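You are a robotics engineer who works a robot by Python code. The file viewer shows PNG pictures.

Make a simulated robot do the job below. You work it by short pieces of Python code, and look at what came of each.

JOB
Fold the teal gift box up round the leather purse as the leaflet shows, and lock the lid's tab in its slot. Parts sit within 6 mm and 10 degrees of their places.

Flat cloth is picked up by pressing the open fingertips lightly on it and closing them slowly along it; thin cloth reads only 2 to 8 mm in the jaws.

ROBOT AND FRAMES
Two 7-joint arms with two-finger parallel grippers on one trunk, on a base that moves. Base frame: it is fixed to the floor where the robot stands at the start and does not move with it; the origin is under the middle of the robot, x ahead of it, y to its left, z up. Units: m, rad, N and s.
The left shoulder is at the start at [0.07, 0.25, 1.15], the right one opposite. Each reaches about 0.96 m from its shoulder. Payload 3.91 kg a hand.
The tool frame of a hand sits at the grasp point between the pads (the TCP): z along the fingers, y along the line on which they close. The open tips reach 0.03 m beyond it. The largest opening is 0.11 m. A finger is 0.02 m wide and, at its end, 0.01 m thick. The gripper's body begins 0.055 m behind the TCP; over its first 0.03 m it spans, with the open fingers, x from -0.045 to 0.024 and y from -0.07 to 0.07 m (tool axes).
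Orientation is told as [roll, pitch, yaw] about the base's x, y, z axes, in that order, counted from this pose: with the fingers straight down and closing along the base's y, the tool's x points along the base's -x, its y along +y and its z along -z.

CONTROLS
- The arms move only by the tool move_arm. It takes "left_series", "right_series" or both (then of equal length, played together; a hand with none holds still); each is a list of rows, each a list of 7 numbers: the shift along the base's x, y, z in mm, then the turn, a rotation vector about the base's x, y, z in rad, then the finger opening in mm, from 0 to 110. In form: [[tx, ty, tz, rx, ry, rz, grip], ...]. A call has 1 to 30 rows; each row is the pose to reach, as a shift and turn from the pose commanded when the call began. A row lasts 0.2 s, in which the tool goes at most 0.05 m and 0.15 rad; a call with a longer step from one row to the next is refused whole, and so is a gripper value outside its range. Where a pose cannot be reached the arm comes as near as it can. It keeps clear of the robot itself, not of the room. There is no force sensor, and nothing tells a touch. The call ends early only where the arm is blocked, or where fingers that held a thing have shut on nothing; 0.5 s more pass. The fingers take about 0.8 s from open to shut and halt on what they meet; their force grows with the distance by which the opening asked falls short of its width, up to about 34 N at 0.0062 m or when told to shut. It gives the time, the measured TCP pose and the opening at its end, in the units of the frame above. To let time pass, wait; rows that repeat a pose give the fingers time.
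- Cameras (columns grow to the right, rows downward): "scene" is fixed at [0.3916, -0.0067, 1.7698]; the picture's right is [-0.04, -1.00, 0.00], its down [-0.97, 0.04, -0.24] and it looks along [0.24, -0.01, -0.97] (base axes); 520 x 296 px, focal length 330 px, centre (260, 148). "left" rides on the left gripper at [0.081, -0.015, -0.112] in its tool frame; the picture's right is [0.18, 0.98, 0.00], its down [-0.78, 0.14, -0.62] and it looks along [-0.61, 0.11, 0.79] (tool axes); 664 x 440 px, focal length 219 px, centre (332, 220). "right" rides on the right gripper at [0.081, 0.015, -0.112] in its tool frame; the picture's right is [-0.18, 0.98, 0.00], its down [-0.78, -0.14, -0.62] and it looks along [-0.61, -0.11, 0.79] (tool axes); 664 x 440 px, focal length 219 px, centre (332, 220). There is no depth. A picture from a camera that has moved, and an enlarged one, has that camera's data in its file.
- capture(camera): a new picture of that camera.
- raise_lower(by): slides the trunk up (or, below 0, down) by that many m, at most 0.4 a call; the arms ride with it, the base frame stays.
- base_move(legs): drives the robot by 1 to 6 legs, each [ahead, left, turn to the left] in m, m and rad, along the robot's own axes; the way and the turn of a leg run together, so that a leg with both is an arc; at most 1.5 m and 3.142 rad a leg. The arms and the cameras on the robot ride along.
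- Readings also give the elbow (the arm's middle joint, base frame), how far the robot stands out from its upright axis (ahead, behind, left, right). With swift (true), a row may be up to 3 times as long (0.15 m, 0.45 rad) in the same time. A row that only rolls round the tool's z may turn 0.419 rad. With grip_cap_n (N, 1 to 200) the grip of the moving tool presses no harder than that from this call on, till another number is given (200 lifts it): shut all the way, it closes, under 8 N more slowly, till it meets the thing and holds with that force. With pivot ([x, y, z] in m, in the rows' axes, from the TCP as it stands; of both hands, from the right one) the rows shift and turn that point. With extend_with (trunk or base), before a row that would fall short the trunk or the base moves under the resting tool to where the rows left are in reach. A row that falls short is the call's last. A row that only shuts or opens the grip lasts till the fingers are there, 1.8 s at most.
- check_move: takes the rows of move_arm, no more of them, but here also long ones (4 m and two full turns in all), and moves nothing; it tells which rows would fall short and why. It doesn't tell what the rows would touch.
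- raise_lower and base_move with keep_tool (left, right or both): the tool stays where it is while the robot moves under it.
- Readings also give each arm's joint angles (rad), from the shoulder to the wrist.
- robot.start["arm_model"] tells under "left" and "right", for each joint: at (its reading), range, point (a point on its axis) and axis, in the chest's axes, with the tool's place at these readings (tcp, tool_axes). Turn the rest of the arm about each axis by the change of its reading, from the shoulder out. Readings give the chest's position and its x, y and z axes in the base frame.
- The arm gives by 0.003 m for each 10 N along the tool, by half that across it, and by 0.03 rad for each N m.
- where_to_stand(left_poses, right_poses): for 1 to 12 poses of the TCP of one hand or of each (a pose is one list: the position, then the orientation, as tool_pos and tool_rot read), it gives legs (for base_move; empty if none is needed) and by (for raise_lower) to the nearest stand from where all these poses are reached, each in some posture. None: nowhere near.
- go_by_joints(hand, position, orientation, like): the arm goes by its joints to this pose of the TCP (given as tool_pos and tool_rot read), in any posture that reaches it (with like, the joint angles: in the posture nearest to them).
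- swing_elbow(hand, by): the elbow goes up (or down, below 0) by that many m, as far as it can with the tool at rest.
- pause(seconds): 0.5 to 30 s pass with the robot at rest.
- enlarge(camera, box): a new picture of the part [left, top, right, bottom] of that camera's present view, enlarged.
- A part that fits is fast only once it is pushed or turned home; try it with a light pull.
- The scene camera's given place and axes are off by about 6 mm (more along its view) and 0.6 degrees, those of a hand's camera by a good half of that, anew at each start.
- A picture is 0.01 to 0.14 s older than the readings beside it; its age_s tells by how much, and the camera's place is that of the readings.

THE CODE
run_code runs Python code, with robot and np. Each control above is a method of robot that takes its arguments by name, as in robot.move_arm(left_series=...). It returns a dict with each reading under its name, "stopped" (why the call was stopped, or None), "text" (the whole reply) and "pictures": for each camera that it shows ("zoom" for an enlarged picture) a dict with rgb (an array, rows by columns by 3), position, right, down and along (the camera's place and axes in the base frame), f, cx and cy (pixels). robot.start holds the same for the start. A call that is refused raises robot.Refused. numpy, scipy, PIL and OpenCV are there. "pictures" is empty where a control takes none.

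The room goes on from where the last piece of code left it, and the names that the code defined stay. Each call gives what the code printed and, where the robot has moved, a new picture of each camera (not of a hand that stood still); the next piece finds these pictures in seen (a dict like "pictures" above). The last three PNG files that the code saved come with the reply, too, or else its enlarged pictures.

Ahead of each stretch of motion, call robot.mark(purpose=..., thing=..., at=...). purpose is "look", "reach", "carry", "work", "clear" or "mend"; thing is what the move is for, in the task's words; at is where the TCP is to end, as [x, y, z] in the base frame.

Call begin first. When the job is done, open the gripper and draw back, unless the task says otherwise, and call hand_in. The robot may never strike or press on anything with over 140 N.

Request:
begin()

```text
The code runs in /workdir/runs/start0.
time_s: 0.0
left_tool_pos: [0.6185, 0.2486, 1.1669]
left_tool_rot: [-0.001, 0.001, -0.001]
left_opening: 0.11
left_joint angles: [1.703, 0.698, -1.215, 1.532, -1.478, 2.012, -2.267]
left_elbow: [0.3848, 0.4927, 1.1995]
right_tool_pos: [0.4527, -0.2136, 1.1884]
right_tool_rot: [0.001, 0.001, 0.0]
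right_opening: 0.1101
right_joint angles: [1.775, 0.824, -1.145, 2.021, -1.166, 2.011, -1.822]
right_elbow: [0.3471, -0.5324, 1.218]
trunk travel left (down, up): [-0.585, 0.355]
robot x, y, heading: [0.0015, 0.0012, -0.004]
stands out: [0.676, 0.29, 0.576, 0.611]
chest position: [0.005, -0.0001, 1.1511]
chest axes: [[1.0, 0.0, -0.004], [0.0, 1.0, 0.0], [0.004, 0.0, 1.0]]
at 0 s; pictures: scene, right, left
```

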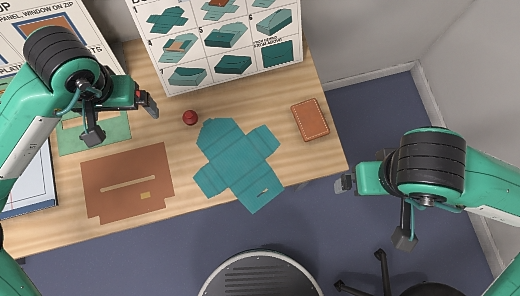

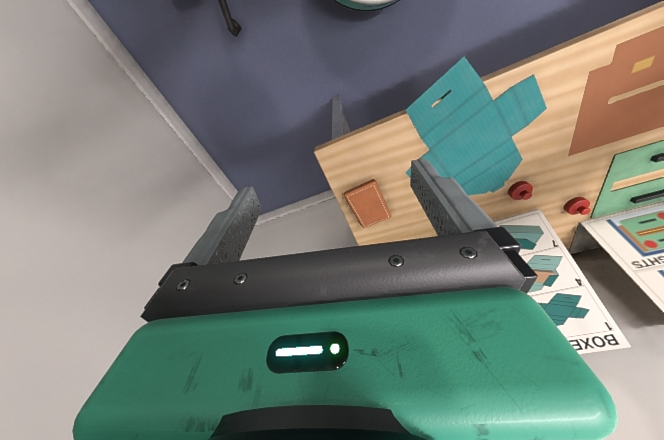

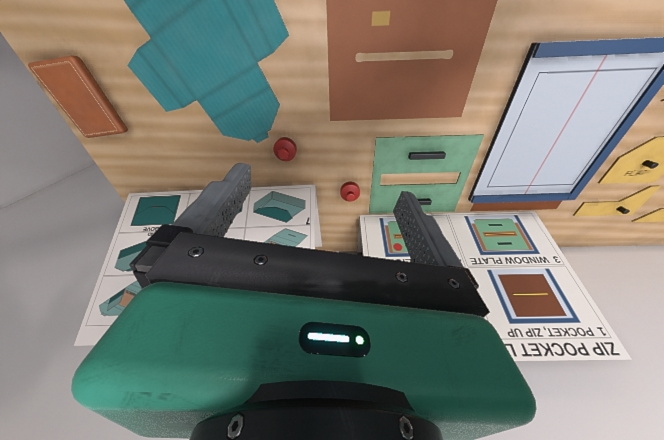

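```python
from PIL import Image
import cv2
def save(p,name):
    Image.fromarray(np.asarray(p['rgb']).astype(np.uint8)).save(name)
print(robot.start.keys())
print(robot.start['arm_model'])
r=robot.enlarge(camera='scene',box=[120,0,320,110])
z1=r['pictures']['zoom']; print(r['text']); print({k:v for k,v in z1.items() if k!='rgb'}, z1['rgb'].shape)
save(z1,'z1.png')
r=robot.enlarge(camera='scene',box=[170,90,340,220])
z2=r['pictures']['zoom']; save(z2,'z2.png');print({k:v for k,v in z2.items() if k!='rgb'}, z2['rgb'].shape)
```

```text
dict_keys(['stopped', 'text', 'time_s', 'left_tool_pos', 'left_tool_rot', 'left_opening', 'left_joint angles', 'left_elbow', 'right_tool_pos', 'right_tool_rot', 'right_opening', 'right_joint angles', 'right_elbow', 'trunk travel left (down, up)', 'robot x, y, heading', 'stands out', 'chest position', 'chest axes', 'pictures', 'arm_model'])
{'left': {'at': [1.70431, 0.69743, -1.21545, 1.53275, -1.47829, 2.01167, -2.26718], 'range': [[-1.15192, 2.96706], [-0.40143, 2.56563], [-2.56563, 2.56563], [0.03491, 2.51327], [-2.86234, 2.86234], [-2.00713, 2.00713], [-3.00197, 3.00197]], 'point': [[0.0654, 0.1744, 0.0006], [0.0654, 0.25, 0.0006], [0.1565, 0.3271, 0.0132], [0.3801, 0.4926, 0.0511], [0.4632, 0.4239, 0.1039], [0.6085, 0.2493, 0.2123], [0.6088, 0.2493, 0.1573]], 'axis': [[0.0, -1.0, 0.0], [-0.137, 0.0, 0.9906], [-0.7592, -0.6423, -0.105], [0.3498, -0.2666, -0.8981], [-0.5773, 0.6936, -0.4308], [0.7669, 0.6417, 0.0053], [-0.007, 0.0, 1.0]], 'slides': [False, False, False, False, False, False, False], 'tcp': [0.6098, 0.2493, 0.0223], 'tool_axes': [[-1.0, -0.0004, -0.007], [-0.0004, 1.0, 0.0], [0.007, 0.0, -1.0]]}, 'right': {'at': [1.7757, 0.82362, -1.14563, 2.02127, -1.16553, 2.00992, -1.82212], 'range': [[-1.15192, 2.96706], [-0.40143, 2.56563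], [-2.56563, 2.56563], [0.03491, 2.51327], [-2.86234, 2.86234], [-2.00713, 2.00713], [-3.00197, 3.00197]], 'point': [[0.0654, -0.1744, 0.0006], [0.0654, -0.25, 0.0006], [0.1452, -0.338, 0.0175], [0.3427, -0.531, 0.0678], [0.3859, -0.435, 0.1256], [0.4418, -0.2145, 0.2329], [0.4422, -0.2145, 0.1779]], 'axis': [[0.0, -1.0, 0.0], [0.2074, 0.0, -0.9783], [0.6648, -0.7336, 0.141], [-0.4849, -0.2802, 0.8285], [0.2222, 0.8767, 0.4266], [-0.9685, 0.2488, -0.0068], [0.007, -0.0002, -1.0]], 'slides': [False, False, False, False, False, False, False], 'tcp': [0.4431, -0.2145, 0.0429], 'tool_axes': [[-1.0, 0.0001, -0.007], [0.0001, 1.0, -0.0002], [0.007, -0.0002, -1.0]]}}
2.60 times; it has an f, cx and cy of its own
{'position': array([ 0.3916, -0.0067,  1.7698]), 'right': array([-0.0406, -0.9992,  0.    ]), 'down': array([-0.9694,  0.0394, -0.2424]), 'along': array([ 0.2422, -0.0098, -0.9702]), 'f': 857.3, 'cx': 364.0, 'cy': 384.8, 'age_s': 0.13} (296, 520, 3)
{'position': array([ 0.3916, -0.0067,  1.7698]), 'right': array([-0.0406, -0.9992,  0.    ]), 'down': array([-0.9694,  0.0394, -0.2424]), 'along': array([ 0.2422, -0.0098, -0.9702]), 'f': 750.8, 'cx': 271.4, 'cy': 132.1, 'age_s': 0.13} (296, 520, 3)
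at 0 s; pictures: z1.png, z2.png
```

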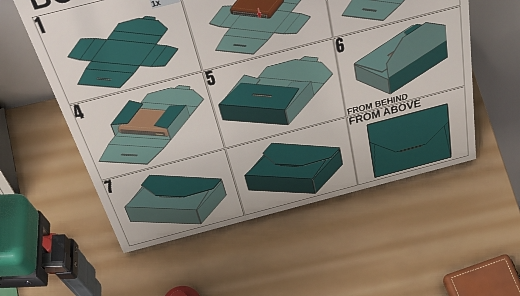

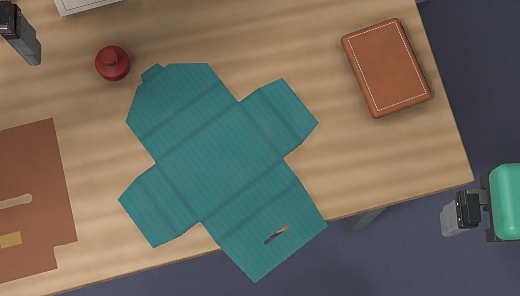

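```python
def zoom(cam,box,name,rot=False,scale=1):
    r=robot.enlarge(camera=cam,box=box)
    z=r['pictures']['zoom']
    im=Image.fromarray(np.asarray(z['rgb']).astype(np.uint8))
    if rot: im=im.rotate(180)
    if scale!=1: im=im.resize((int(im.width*scale),int(im.height*scale)),Image.LANCZOS)
    im.save(name)
    return z
zoom('right',[480,200,650,370],'a.png',True,1.5)
zoom('left',[60,170,330,360],'b.png',True,1.5)
zoom('scene',[185,0,305,68],'c.png',False,2)
```

```text
at 0 s; pictures: a.png, b.png, c.png
```

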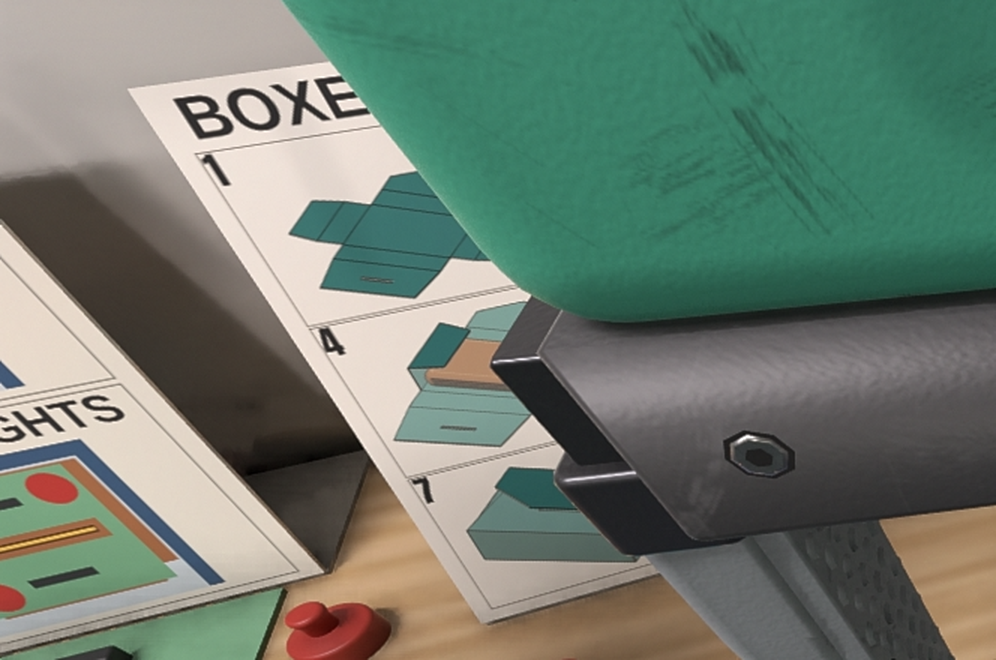

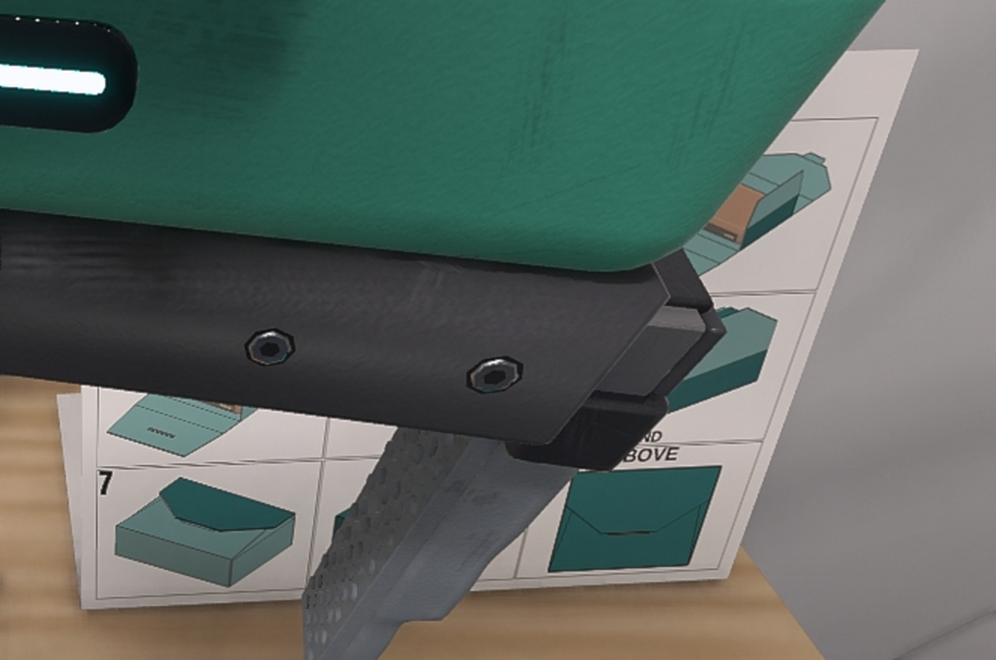

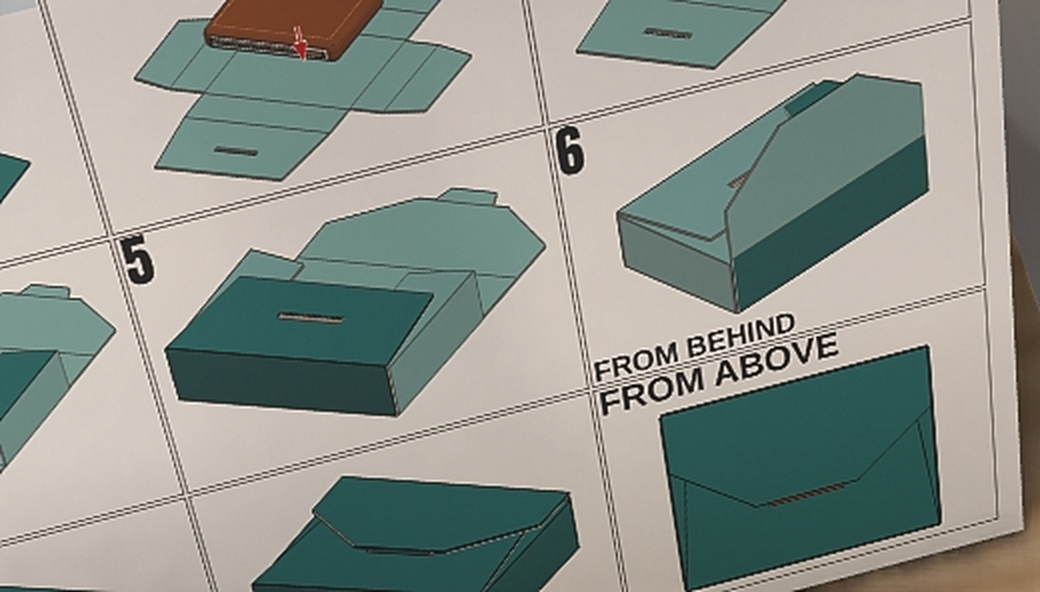

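```python
zoom('scene',[140,25,227,74],'a.png',False,2)
zoom('scene',[155,50,262,100],'b.png',False,2)
zoom('scene',[225,0,312,49],'c.png',False,2)
```

```text
at 0 s; pictures: a.png, b.png, c.png
```

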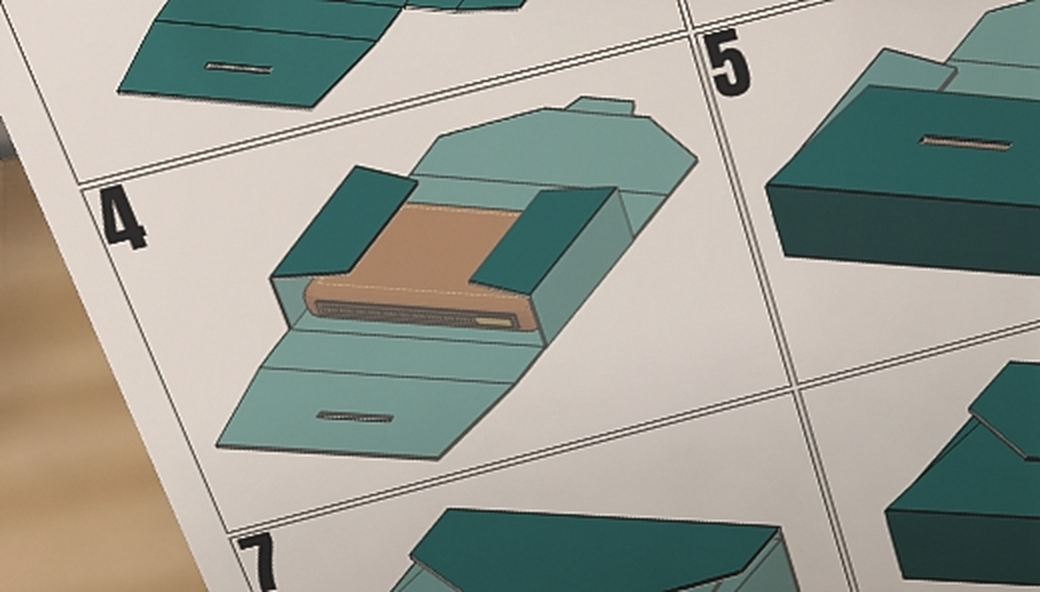

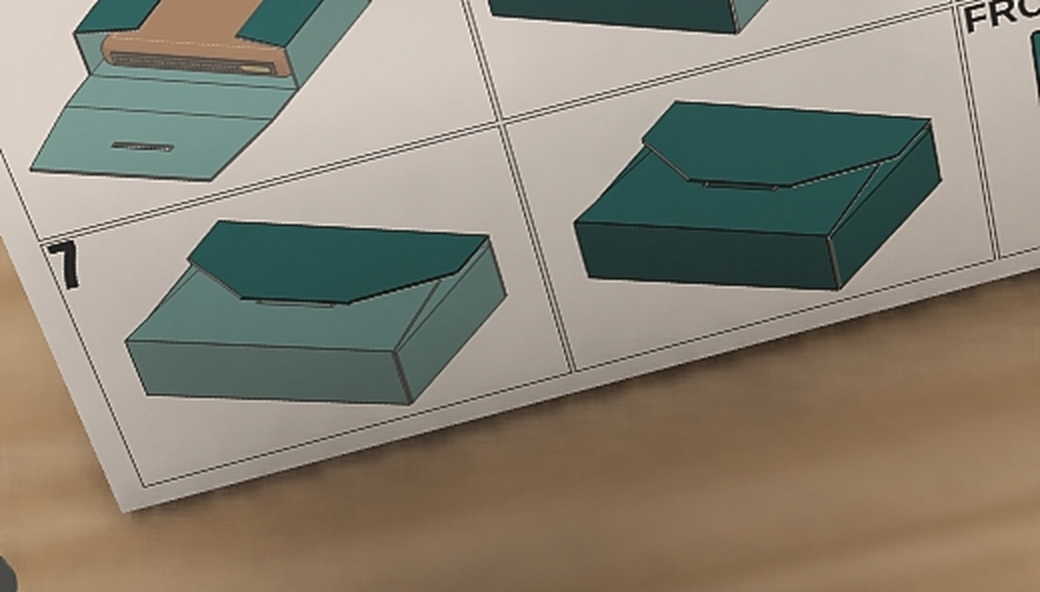

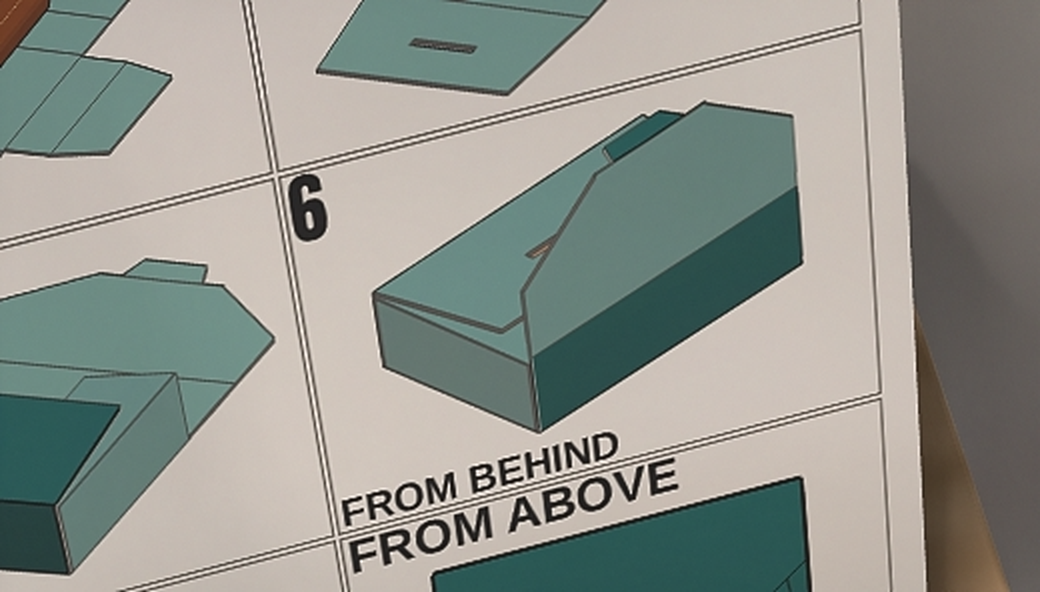

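```python
zS=zoom('scene',[180,110,300,220],'a.png',False,2)
zL=zoom('left',[110,0,310,150],'b.png',False,1.5)
zR=zoom('right',[390,45,560,205],'c.png',False,1.5)
for z in (zS,zL,zR): print({k:v for k,v in z.items() if k!='rgb'}, z['rgb'].shape)
```

```text
{'position': array([ 0.3916, -0.0067,  1.7698]), 'right': array([-0.0406, -0.9992,  0.    ]), 'down': array([-0.9694,  0.0394, -0.2424]), 'along': array([ 0.2422, -0.0098, -0.9702]), 'f': 887.3, 'cx': 313.8, 'cy': 102.3, 'age_s': 0.13} (296, 520, 3)
{'position': array([0.5374, 0.2342, 1.2771]), 'right': array([-0.1783,  0.984 ,  0.001 ]), 'down': array([0.7766, 0.1401, 0.6143]), 'along': array([ 0.6043,  0.1103, -0.789 ]), 'f': 643.3, 'cx': 689.9, 'cy': 645.3, 'age_s': 0.136} (440, 664, 3)
{'position': array([ 0.3715, -0.1998,  1.3016]), 'right': array([1.790e-01, 9.839e-01, 8.000e-04]), 'down': array([ 0.7752, -0.1414,  0.6157]), 'along': array([ 0.6059, -0.1096, -0.788 ]), 'f': 603.1, 'cx': -61.2, 'cy': 481.2, 'age_s': 0.132} (440, 664, 3)
at 0 s; pictures: a.png, b.png, c.png
```

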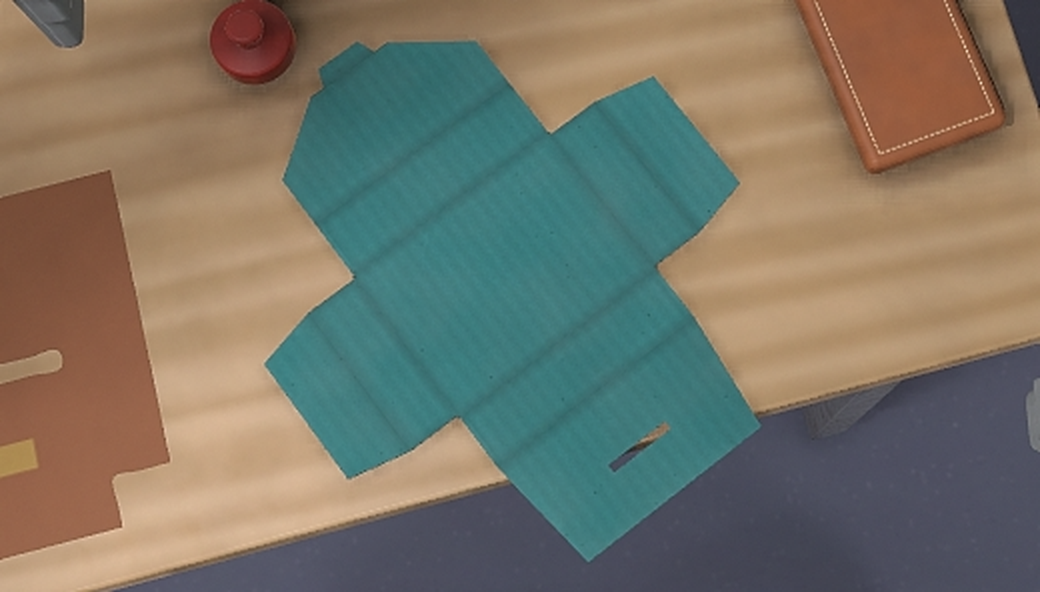

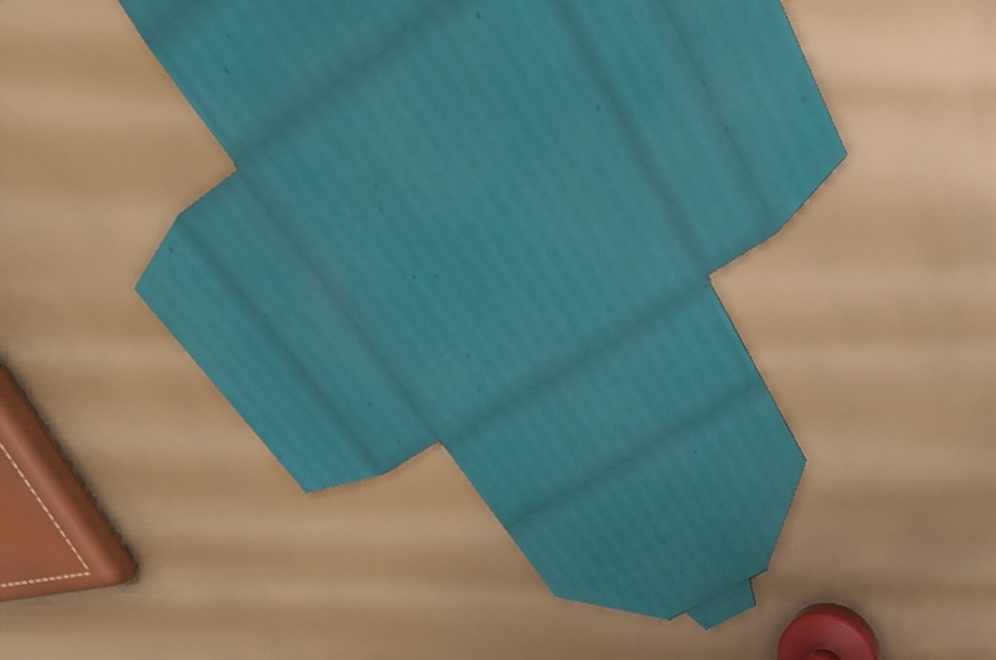

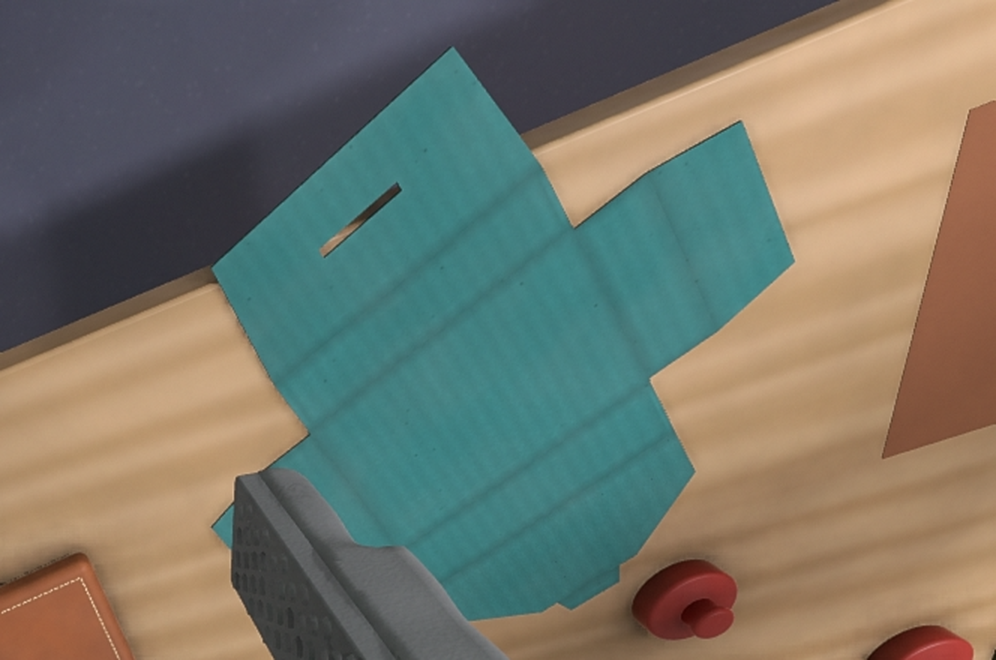

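```python
def ray(p,u,v,s=1):
    u=(u+0.5)/s-0.5 if False else u/s; v=v/s
    d=np.array(p['along'])+np.array(p['right'])*(u-p['cx'])/p['f']+np.array(p['down'])*(v-p['cy'])/p['f']
    return np.array(p['position']),d/np.linalg.norm(d)
def tri(rays):
    A=np.zeros((3,3));b=np.zeros(3)
    for o,d in rays:
        M=np.eye(3)-np.outer(d,d);A+=M;b+=M@o
    x=np.linalg.solve(A,b)
    return x,[round(float(np.linalg.norm(np.cross(x-o,d)))*1000,1) for o,d in rays]
def onz(p,u,v,z,s=1):
    o,d=ray(p,u,v,s);return o+d*(z-o[2])/d[2]
def proj(p,X,s=1):
    X=np.array(X)-np.array(p['position'])
    a=X@np.array(p['along'])
    return np.stack([(p['cx']+p['f']*(X@np.array(p['right']))/a)*s,(p['cy']+p['f']*(X@np.array(p['down']))/a)*s],-1)
np.set_printoptions(precision=4,suppress=True)
S=dict(BL=(356,277),BR=(552,134),FR=(658,263),FL=(459,417),LB=(265,364),LF=(349,478),RB=(654,76),RF=(740,182),FFL=(589,561),FFR=(761,426),SL=(283,181),SR=(475,41),TL=(310,98),TR=(386,42),tabL=(319,70),tabR=(358,42))
L=dict(BL=(709,276),BR=(441,443),FR=(237,168),LB=(847,154),RB=(308,492),RF=(135,289),SL=(806,461),SR=(555,595),TL=(767,571),TR=(671,619),tabL=(755,605),tabR=(707,629))
R=dict(BL=(650,378),FL=(575,228),FR=(309,434),LB=(795,261),LF=(741,121),FFL=(454,46),FFR=(212,268),SL=(695,471),RF=(211,527),tabL=(619,580),tabR=(572,609))
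for k in S:
    rs=[ray(zS,*S[k],2)]
    if k in L: rs.append(ray(zL,*L[k],1.5))
    if k in R: rs.append(ray(zR,*R[k],1.5))
    print(k,*tri(rs), tri(rs[1:]) if len(rs)==3 else '')
```

```text
BL [0.5767 0.1264 0.8593] [8.8, 3.2, 6.2] (array([0.5721, 0.1253, 0.8588]), [2.0, 2.0])
BR [0.6511 0.023  0.8645] [6.5, 6.5] 
FR [ 0.577  -0.0309  0.8554] [10.3, 4.7, 6.0] (array([ 0.5716, -0.0315,  0.8552]), [1.0, 1.0])
FL [0.5049 0.0779 0.849 ] [6.7, 6.7] 
LB [0.5335 0.1728 0.8606] [8.0, 2.4, 6.7] (array([0.5295, 0.1715, 0.8595]), [2.9, 2.9])
LF [0.475  0.1342 0.8514] [7.2, 7.2] 
RB [ 0.6804 -0.0328  0.8627] [7.7, 7.7] 
RF [ 0.6199 -0.0776  0.8545] [10.0, 5.2, 5.3] (array([ 0.6143, -0.0785,  0.8548]), [0.6, 0.6])
FFL [0.4277 0.0122 0.8513] [7.6, 7.6] 
FFR [ 0.4952 -0.0787  0.838 ] [6.9, 6.9] 
SL [0.6299 0.1633 0.8605] [9.0, 4.2, 5.8] (array([0.6249, 0.1613, 0.8609]), [1.8, 1.8])
SR [0.7017 0.0615 0.8694] [7.8, 7.8] 
TL [0.6728 0.1489 0.8759] [6.3, 6.3] 
TR [0.7027 0.1088 0.8706] [7.7, 7.7] 
tabL [0.6905 0.1442 0.8598] [9.6, 5.2, 5.4] (array([0.6844, 0.1419, 0.8611]), [1.3, 1.3])
tabR [0.7053 0.1235 0.8595] [9.8, 5.6, 5.0] (array([0.699 , 0.1214, 0.861 ]), [0.7, 0.7])
at 0 s; pictures: none, as the robot has not moved
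```

```python
zt=0.857
P={k:onz(zS,*S[k],zt,2) for k in S}
c0=(P['BL']+P['BR']+P['FL']+P['FR'])/4
ev=(P['BL']+P['BR']-P['FL']-P['FR']);ev/=np.linalg.norm(ev)
eu=(P['BR']+P['FR']-P['FL']-P['BL']);eu/=np.linalg.norm(eu)
print(c0,np.degrees(np.arctan2(ev[1],ev[0])),np.degrees(np.arctan2(eu[1],eu[0])))
for k in P: print(k,np.round([1000*(P[k]-c0)@eu,1000*(P[k]-c0)@ev],1))
for k,p in dict(s1=(608,465),s2=(613,472),s3=(665,422),s4=(670,429),fc1=(497,465),fc2=(695,318),bc1=(318,226),bc2=(511,87),lc1=(307,313),lc2=(407,453),rc1=(597,101),rc2=(700,233)).items():
    X=onz(zS,*p,zt,2);print(k,np.round([1000*(X-c0)@eu,1000*(X-c0)@ev],1))
pS=zoom('scene',[270,92,357,148],'a.png',False,2)
pL=zoom('left',[15,45,145,145],'b.png',False,1.5)
pR=zoom('right',[310,165,420,240],'c.png',False,1.5)
```

```text
[0.5859 0.049  0.857 ] 35.57243044741368 -54.475787287706716
BL [-64.3  46.2]
BR [64.2 45.2]
FR [ 65.5 -45.3]
FL [-65.4 -46.1]
LB [-128.5   37.8]
LF [-128.3  -36.6]
RB [127.5  37.3]
RF [127.1 -37.4]
FFL [ -56.9 -144.8]
FFR [  54.4 -145.2]
SL [-64.5 112.3]
SR [ 63.  112.6]
TL [-26.4 141.2]
TR [ 24.6 141.8]
tabL [-13.4 151.1]
tabR [ 12.6 151.2]
s1 [ -19.9 -112.6]
s2 [ -20. -117.]
s3 [  16.7 -113.2]
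s4 [  16.5 -117.7]
fc1 [-64.7 -77.8]
fc2 [ 62.6 -80.2]
bc1 [-64.1  80.9]
bc2 [62.7 79.7]
lc1 [-95.7  46.3]
lc2 [-97.4 -44.5]
rc1 [94.5 45. ]
rc2 [ 93.  -46.1]
at 0 s; pictures: a.png, b.png, c.png
```

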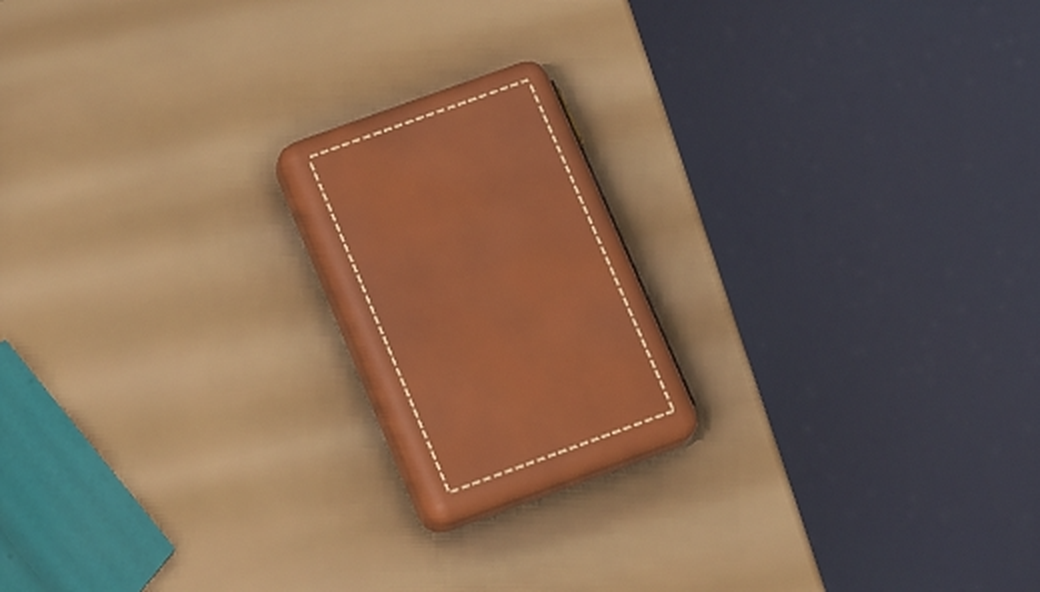

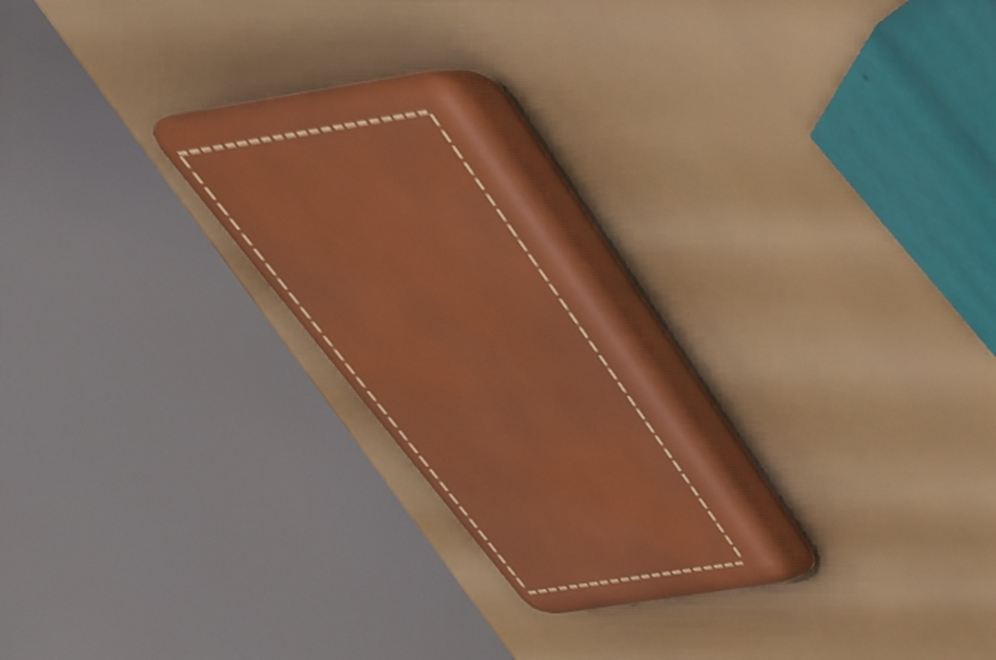

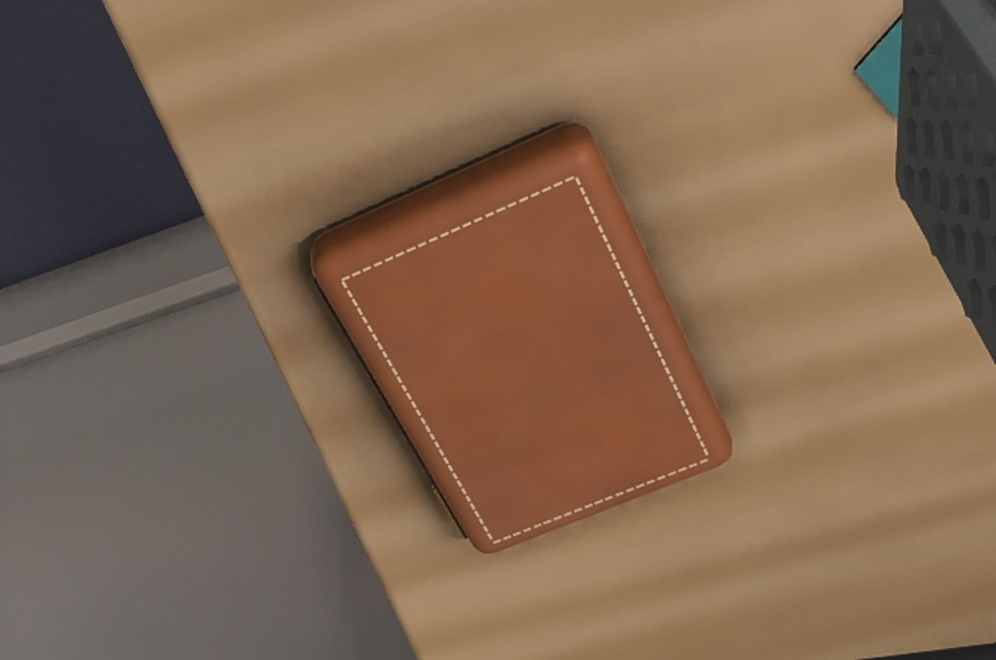

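```python
PS=dict(pFL=(310,157),pFR=(528,80),pNR=(674,410),pNL=(449,491))
PL=dict(pNR=(178,153),pNL=(429,112),pFL=(744,563),pFR=(528,593))
PR=dict(pNR=(342,281),pNL=(576,177),pFL=(708,460),pFR=(494,543))
for k in PS:
    rs=[ray(pS,*PS[k],2),ray(pL,*PL[k],1.5),ray(pR,*PR[k],1.5)]
    print(k,*tri(rs),*tri(rs[1:]))
f1=zoom('right',[170,175,290,275],'a.png',False,1.5)
f2=zoom('right',[390,145,510,245],'b.png',False,1.5)
f3=zoom('scene',[320,140,440,260],'c.png',False,2)
```

```text
pFL [ 0.7243 -0.1198  0.8709] [10.2, 6.9, 3.7] [ 0.7174 -0.1202  0.8724] [0.7, 0.7]
pFR [ 0.7442 -0.1816  0.8704] [10.6, 7.4, 3.6] [ 0.7367 -0.1817  0.8721] [0.9, 0.9]
pNR [ 0.6483 -0.2127  0.8695] [10.4, 6.6, 4.1] [ 0.6421 -0.2128  0.8705] [0.7, 0.7]
pNL [ 0.6283 -0.1503  0.8703] [10.0, 5.9, 4.5] [ 0.6226 -0.1508  0.8709] [0.2, 0.2]
at 0 s; pictures: a.png, b.png, c.png
```

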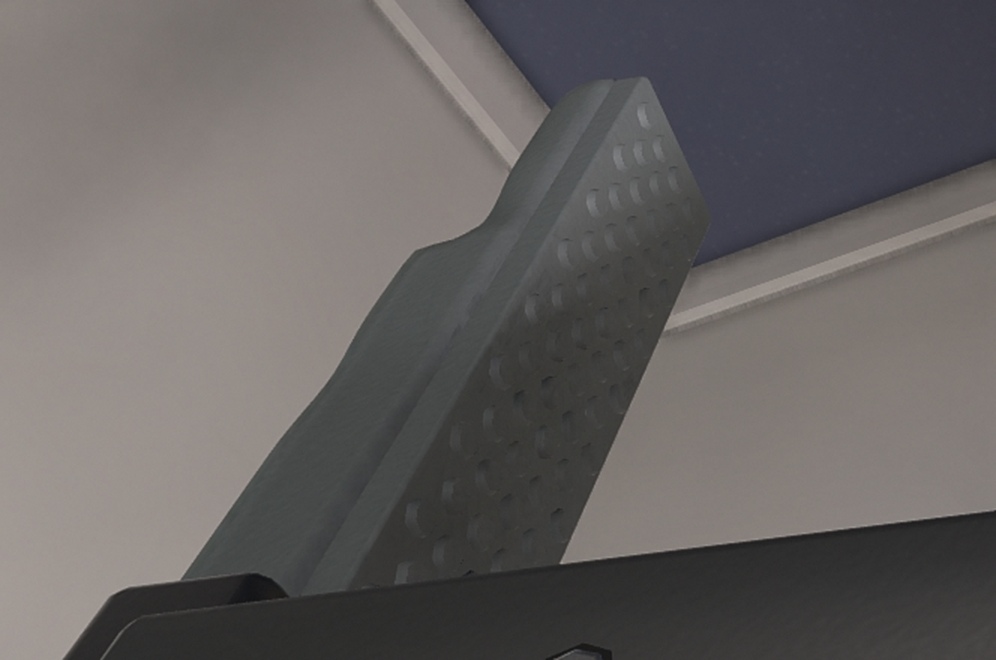

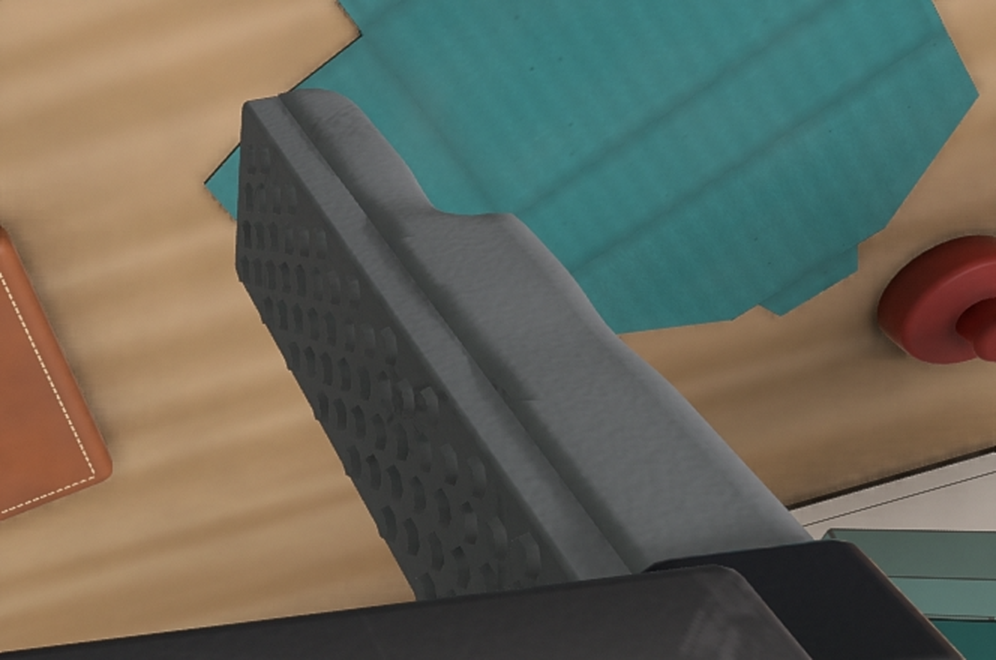

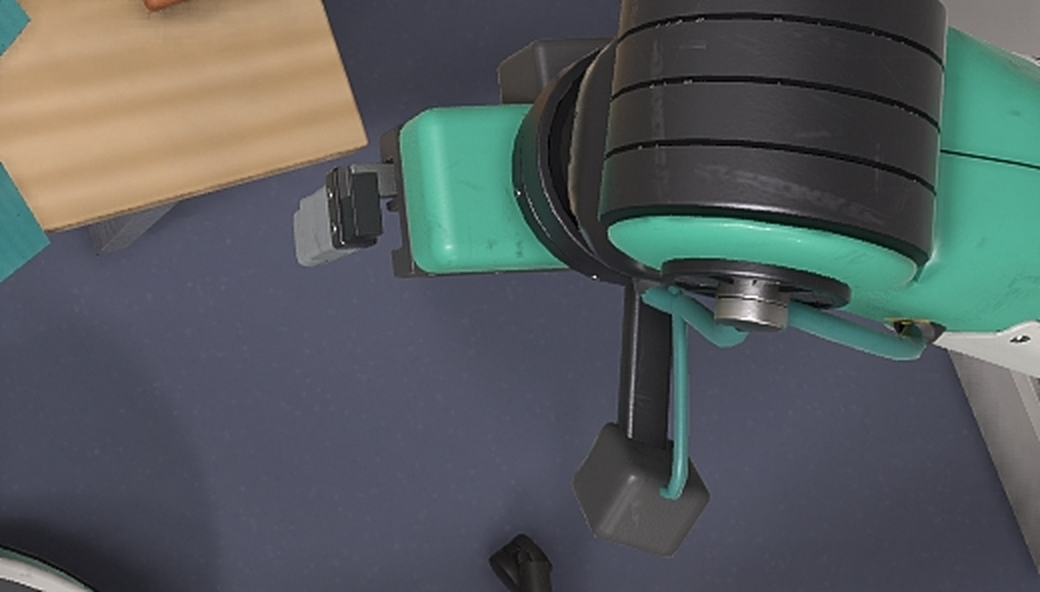

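```python
from scipy.spatial.transform import Rotation as Rot
R0=np.diag([-1.,1,-1])
def rpy2R(rpy): return Rot.from_euler('xyz',rpy).as_matrix()@R0
def R2rpy(R): return Rot.from_matrix(R@R0.T).as_euler('xyz')
st=robot.start
Rr=rpy2R(st['right_tool_rot']);pr=np.array(st['right_tool_pos'])
def toolray(p,u,v,s,Rt,pt):
    o,d=ray(p,u,v,s);return Rt.T@(o-pt),Rt.T@d
def hit(o,d,ax,val): return (o+d*(val-o[ax])/d[ax])*1000
for uv in [(646,78),(712,225),(345,592),(562,565)]:
    print('f1 pad',hit(*toolray(f1,*uv,1.5,Rr,pr),1,-0.055))
for uv in [(245,101),(236,270),(585,580),(417,600)]:
    print('f2 pad',hit(*toolray(f2,*uv,1.5,Rr,pr),1,0.055))
for uv in [(245,101),(278,95),(305,88),(335,92),(355,104),(400,160),(432,207),(470,214),(513,214),(570,275),(615,333),(680,385),(805,538)]:
    print('f2 side',hit(*toolray(f2,*uv,1.5,Rr,pr),0,0.010))
sc=st['pictures']['scene']
for uv in [(5,257),(200,208),(348,168),(312,58),(169,97),(303,62),(190,118)]:
    print(uv,onz(sc,*uv,zt))
```

```text
f1 pad [ 15.7259 -55.      22.9318]
f1 pad [ -3.4984 -55.      22.5529]
f1 pad [ 16.1658 -55.     -48.0327]
f1 pad [ -3.1496 -55.     -28.8485]
f2 pad [14.9491 55.     24.43  ]
f2 pad [-4.7131 55.     24.9784]
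f2 pad [ 14.9203  55.     -47.4256]
f2 pad [ -5.7093  55.     -26.85  ]
f2 side [10.     58.064  34.6866]
f2 side [10.     61.5353 34.8028]
f2 side [10.     64.5195 35.3943]
f2 side [10.     66.939  33.2746]
f2 side [10.     67.8099 29.7741]
f2 side [10.     67.5711 16.526 ]
f2 side [10.     66.9484  6.9073]
f2 side [10.     69.3986  4.6745]
f2 side [10.     72.6256  3.5451]
f2 side [10.     72.6417 -7.3659]
f2 side [ 10.      72.0542 -16.2949]
f2 side [ 10.      73.1116 -23.8727]
f2 side [ 10.      72.1118 -41.3249]
(5, 257) [0.3509 0.6677 0.857 ]
(200, 208) [0.4575 0.1546 0.857 ]
(348, 168) [ 0.5515 -0.2607  0.857 ]
(312, 58) [ 0.8969 -0.1866  0.857 ]
(169, 97) [0.7864 0.2476 0.857 ]
(303, 62) [ 0.8845 -0.1581  0.857 ]
(190, 118) [0.718  0.1847 0.857 ]
at 0 s; pictures: none, as the robot has not moved
```

```python
g1=zoom('left',[160,150,280,250],'a.png',False,1.5)
g2=zoom('left',[370,180,490,280],'b.png',False,1.5)
g3=zoom('scene',[70,70,170,150],'c.png',False,2)
```

```text
at 0 s; pictures: a.png, b.png, c.png
```

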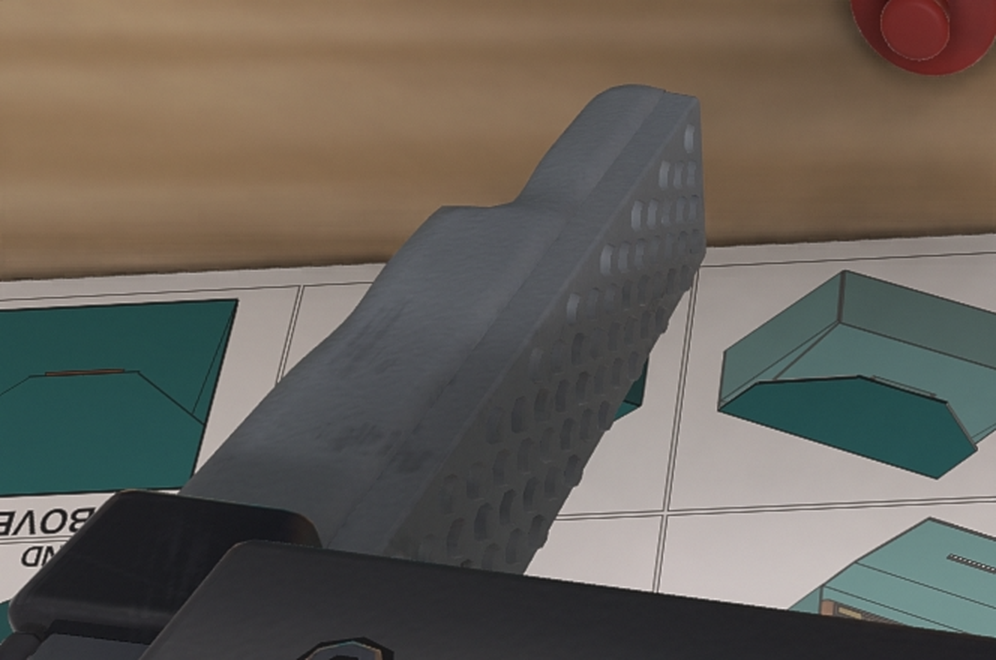

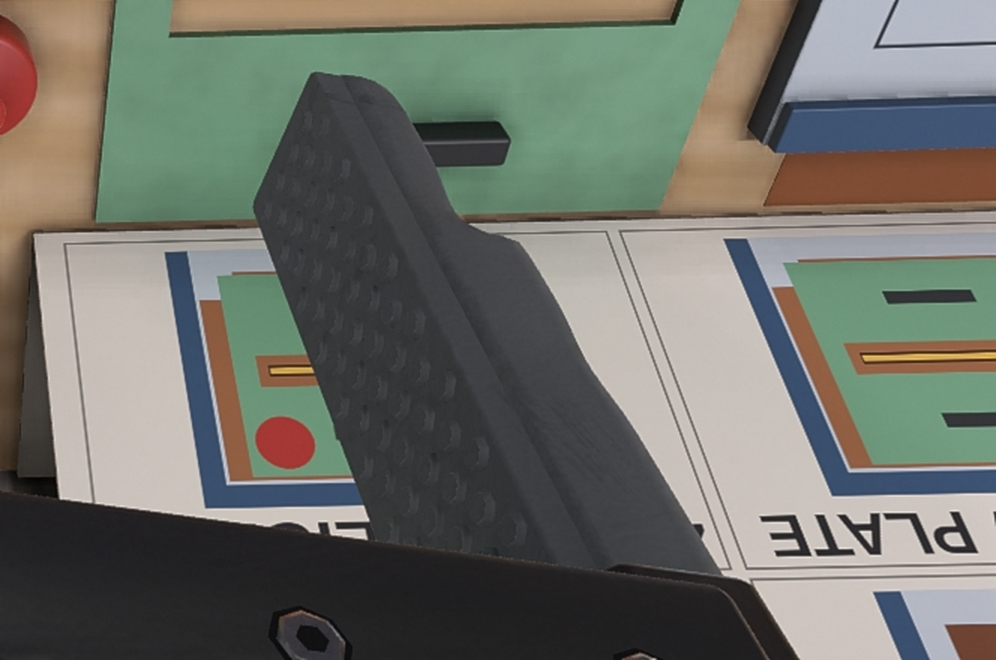

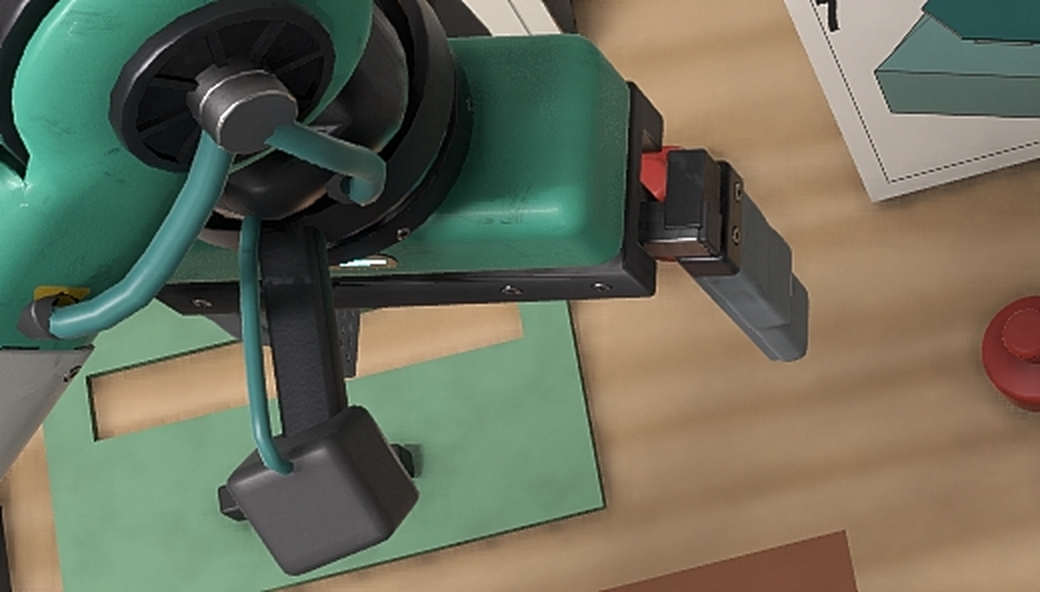

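```python
Rl=rpy2R(st['left_tool_rot']);pl=np.array(st['left_tool_pos'])
for uv in [(697,97),(706,255),(380,556),(525,573)]:
    print('g1 pad',hit(*toolray(g1,*uv,1.5,Rl,pl),1,-0.055))
for uv in [(313,72),(253,205),(530,558),(375,540)]:
    print('g2 pad',hit(*toolray(g2,*uv,1.5,Rl,pl),1,0.055))
print(st['pictures']['left']['position'],st['left_tool_pos'],st['left_tool_rot'])
print([m for m in dir(robot) if not m.startswith('_')])
```

```text
g1 pad [ 15.0246 -55.      21.0693]
g1 pad [ -2.7734 -55.      21.428 ]
g1 pad [ 14.561  -55.     -44.5311]
g1 pad [ -2.9141 -55.     -27.189 ]
g2 pad [ 5.1215 55.     38.5507]
g2 pad [-14.9277  55.      39.1252]
g2 pad [  2.703   55.     -33.4628]
g2 pad [-15.642  55.    -15.759]
[0.5374 0.2342 1.2771] [0.6185, 0.2486, 1.1669] [-0.001, 0.001, -0.001]
['Refused', 'start']
at 0 s; pictures: none, as the robot has not moved
```

```python
from scipy.optimize import least_squares
OBS=[]  # (cam, pic, u, v, id, sigma_px, stop id)
def meta(p): return {k:(np.array(v) if k in('position','right','down','along') else v) for k,v in p.items() if k!='rgb'}
def addobs(cam,p,d,s,stop,sig=1.0):
    for k,(u,v) in d.items(): OBS.append((cam,meta(p),u/s,v/s,k,sig,stop))
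addobs('scene',zS,S,2,'s');addobs('left',zL,L,1.5,'l0');addobs('right',zR,R,1.5,'r0')
addobs('scene',pS,PS,2,'s');addobs('left',pL,PL,1.5,'l0');addobs('right',pR,PR,1.5,'r0')
PAD=[] # cam,pic,u,v,signx,signy,half opening,Rtool,ptool
def addpad(cam,p,uv,s,sx,sy,h,Rt,pt): PAD.append((cam,meta(p),uv[0]/s,uv[1]/s,sx,sy,h,Rt,pt))
addpad('right',f1,(648,75),1.5,1,-1,.055,Rr,pr);addpad('right',f1,(714,222),1.5,-1,-1,.055,Rr,pr)
addpad('right',f2,(243,98),1.5,1,1,.055,Rr,pr);addpad('right',f2,(235,268),1.5,-1,1,.055,Rr,pr)
addpad('left',g1,(699,94),1.5,1,-1,.055,Rl,pl);addpad('left',g1,(707,254),1.5,-1,-1,.055,Rl,pl)
addpad('left',g2,(313,69),1.5,1,1,.055,Rl,pl);addpad('left',g2,(252,204),1.5,-1,1,.055,Rl,pl)
addpad('scene',g3,(356,376),2,1,1,.055,Rl,pl)
CAL={c:np.zeros(6) for c in('scene','left','right')}
def camRp(p,e):
    Rc=np.stack([p['right'],p['down'],p['along']],1)
    U,_,Vt=np.linalg.svd(Rc);Rc=U@Vt
    return Rc@Rot.from_rotvec(e[3:]).as_matrix(), np.array(p['position'])+Rc@e[:3]
def fix(p,cam):
    Rc,o=camRp(p,CAL[cam]);q=dict(p);q.update(position=o,right=Rc[:,0],down=Rc[:,1],along=Rc[:,2]);return q
PTS={}
FLAT=set(S.keys()); TOP=set(PS.keys())
ZPRIOR=None
def BA(verbose=True):
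    global PTS,ZB,ZP
    ids=sorted({o[4] for o in OBS}); stops=sorted({o[6] for o in OBS}-{'s'})
    for k in ids:
        if k not in PTS:
            os_=[o for o in OBS if o[4]==k]
            PTS[k]=tri([ray(o[1],o[2],o[3]) for o in os_])[0] if len(os_)>1 else onz(os_[0][1],os_[0][2],os_[0][3],zt)
    cams=['scene','left','right']
    x0=np.concatenate([CAL[c] for c in cams]+[[0.857,0.875,0.010,0.030,0]]+[PTS[k] for k in ids]+[np.zeros(6*len(stops))])
    n0=23;n1=n0+3*len(ids)
    def res(x):
        r=[];E={c:x[6*i:6*i+6] for i,c in enumerate(cams)}
        r+=list(E['scene']/np.array([.006,.006,.012,.01,.01,.01]))
        for c in cams[1:]: r+=list(E[c]/np.array([.0035,.0035,.007,.006,.006,.006]))
        zb,zp,hw,tz,dy=x[18:23]
        r+=[(hw-.01)/.001,(tz-.03)/.002,dy/.0005]
        X={k:x[n0+3*i:n0+3*i+3] for i,k in enumerate(ids)}
        N={s:x[n1+6*i:n1+6*i+6] for i,s in enumerate(stops)};N['s']=np.zeros(6)
        for s in stops: r+=list(N[s]/np.array([.0003]*3+[.001]*3))
        for k in ids:
            if k in FLAT: r.append((X[k][2]-zb)/(.003 if k in('FFL','FFR') else .0003))
            if k in TOP: r.append((X[k][2]-zp)/.0003)
        for cam,p,u,v,k,sig,s in OBS:
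            Rc,o=camRp(p,E[cam]+N[s]);q=Rc.T@(X[k]-o)
            r+=[(p['cx']+p['f']*q[0]/q[2]-u)/sig,(p['cy']+p['f']*q[1]/q[2]-v)/sig]
        for cam,p,u,v,sx,sy,h,Rt,pt in PAD:
            Rc,o=camRp(p,E[cam]);q=Rc.T@(pt+Rt@np.array([sx*hw,sy*(h+dy),tz])-o)
            r+=[(p['cx']+p['f']*q[0]/q[2]-u)/2,(p['cy']+p['f']*q[1]/q[2]-v)/2]
        return np.array(r)
    s=least_squares(res,x0,loss='soft_l1',x_scale=1e-3)
    x=s.x;C=np.linalg.pinv(s.jac.T@s.jac);sd=np.sqrt(np.diag(C))
    for i,c in enumerate(cams):
        CAL[c]=x[6*i:6*i+6]
        if verbose: print(c,CAL[c]*1000,sd[6*i:6*i+6]*1000)
    ZB,ZP=x[18:20];print('zb,zp,hw,tz,dy',x[18:23],sd[18:23])
    for i,k in enumerate(ids): PTS[k]=x[n0+3*i:n0+3*i+3]
    rr=res(x);print('rms',np.sqrt(np.mean(rr**2)),'max',np.abs(rr).max())
    return rr
rr=BA()
for k in PTS: print(k,PTS[k])
print(rr[-18:])
```

```text
scene [-0.4714  5.6285  6.5043 -6.6487  4.9575  3.9618] [4.253  4.1666 2.4346 5.0601 4.6338 2.4244]
left [ 2.8029  1.6097 -1.9618 -0.0324  3.7059 -6.2524] [0.6202 1.2356 1.9836 3.7966 3.2495 2.0313]
right [ 1.9359  0.6944  7.8477 -0.7752 -3.1451 -2.0682] [0.5759 1.1912 1.9322 3.2236 3.097  2.0262]
zb,zp,hw,tz,dy [0.8522 0.8692 0.0097 0.03   0.0001] [0.0032 0.0033 0.0002 0.0018 0.0005]
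rms 0.3281209290895088 max 1.317284262516182
BL [0.5754 0.1245 0.8522]
BR [0.6495 0.0197 0.8522]
FFL [0.4249 0.0083 0.8528]
FFR [ 0.489  -0.0827  0.8522]
FL [0.5008 0.072  0.8522]
FR [ 0.5748 -0.0333  0.8521]
LB [0.5323 0.1714 0.8522]
LF [0.4717 0.1284 0.8522]
RB [ 0.6784 -0.0366  0.8522]
RF [ 0.6178 -0.0799  0.8522]
SL [0.6293 0.1617 0.8522]
SR [0.7021 0.0576 0.8522]
TL [0.6748 0.1472 0.8522]
TR [0.7034 0.1061 0.8522]
pFL [ 0.7217 -0.1215  0.8691]
pFR [ 0.7412 -0.1828  0.8692]
pNL [ 0.6259 -0.1521  0.8692]
pNR [ 0.6455 -0.2138  0.8693]
tabL [0.6901 0.1424 0.8522]
tabR [0.7048 0.1216 0.8522]
[-0.1742 -0.0699  0.0423 -0.7325 -0.0313  0.4275  0.2119  0.3716  0.2816
  0.1155 -0.2023  0.1259 -0.0167 -0.4847  0.1039  0.1831  0.2693  0.3218]
at 0 s; pictures: none, as the robot has not moved
```

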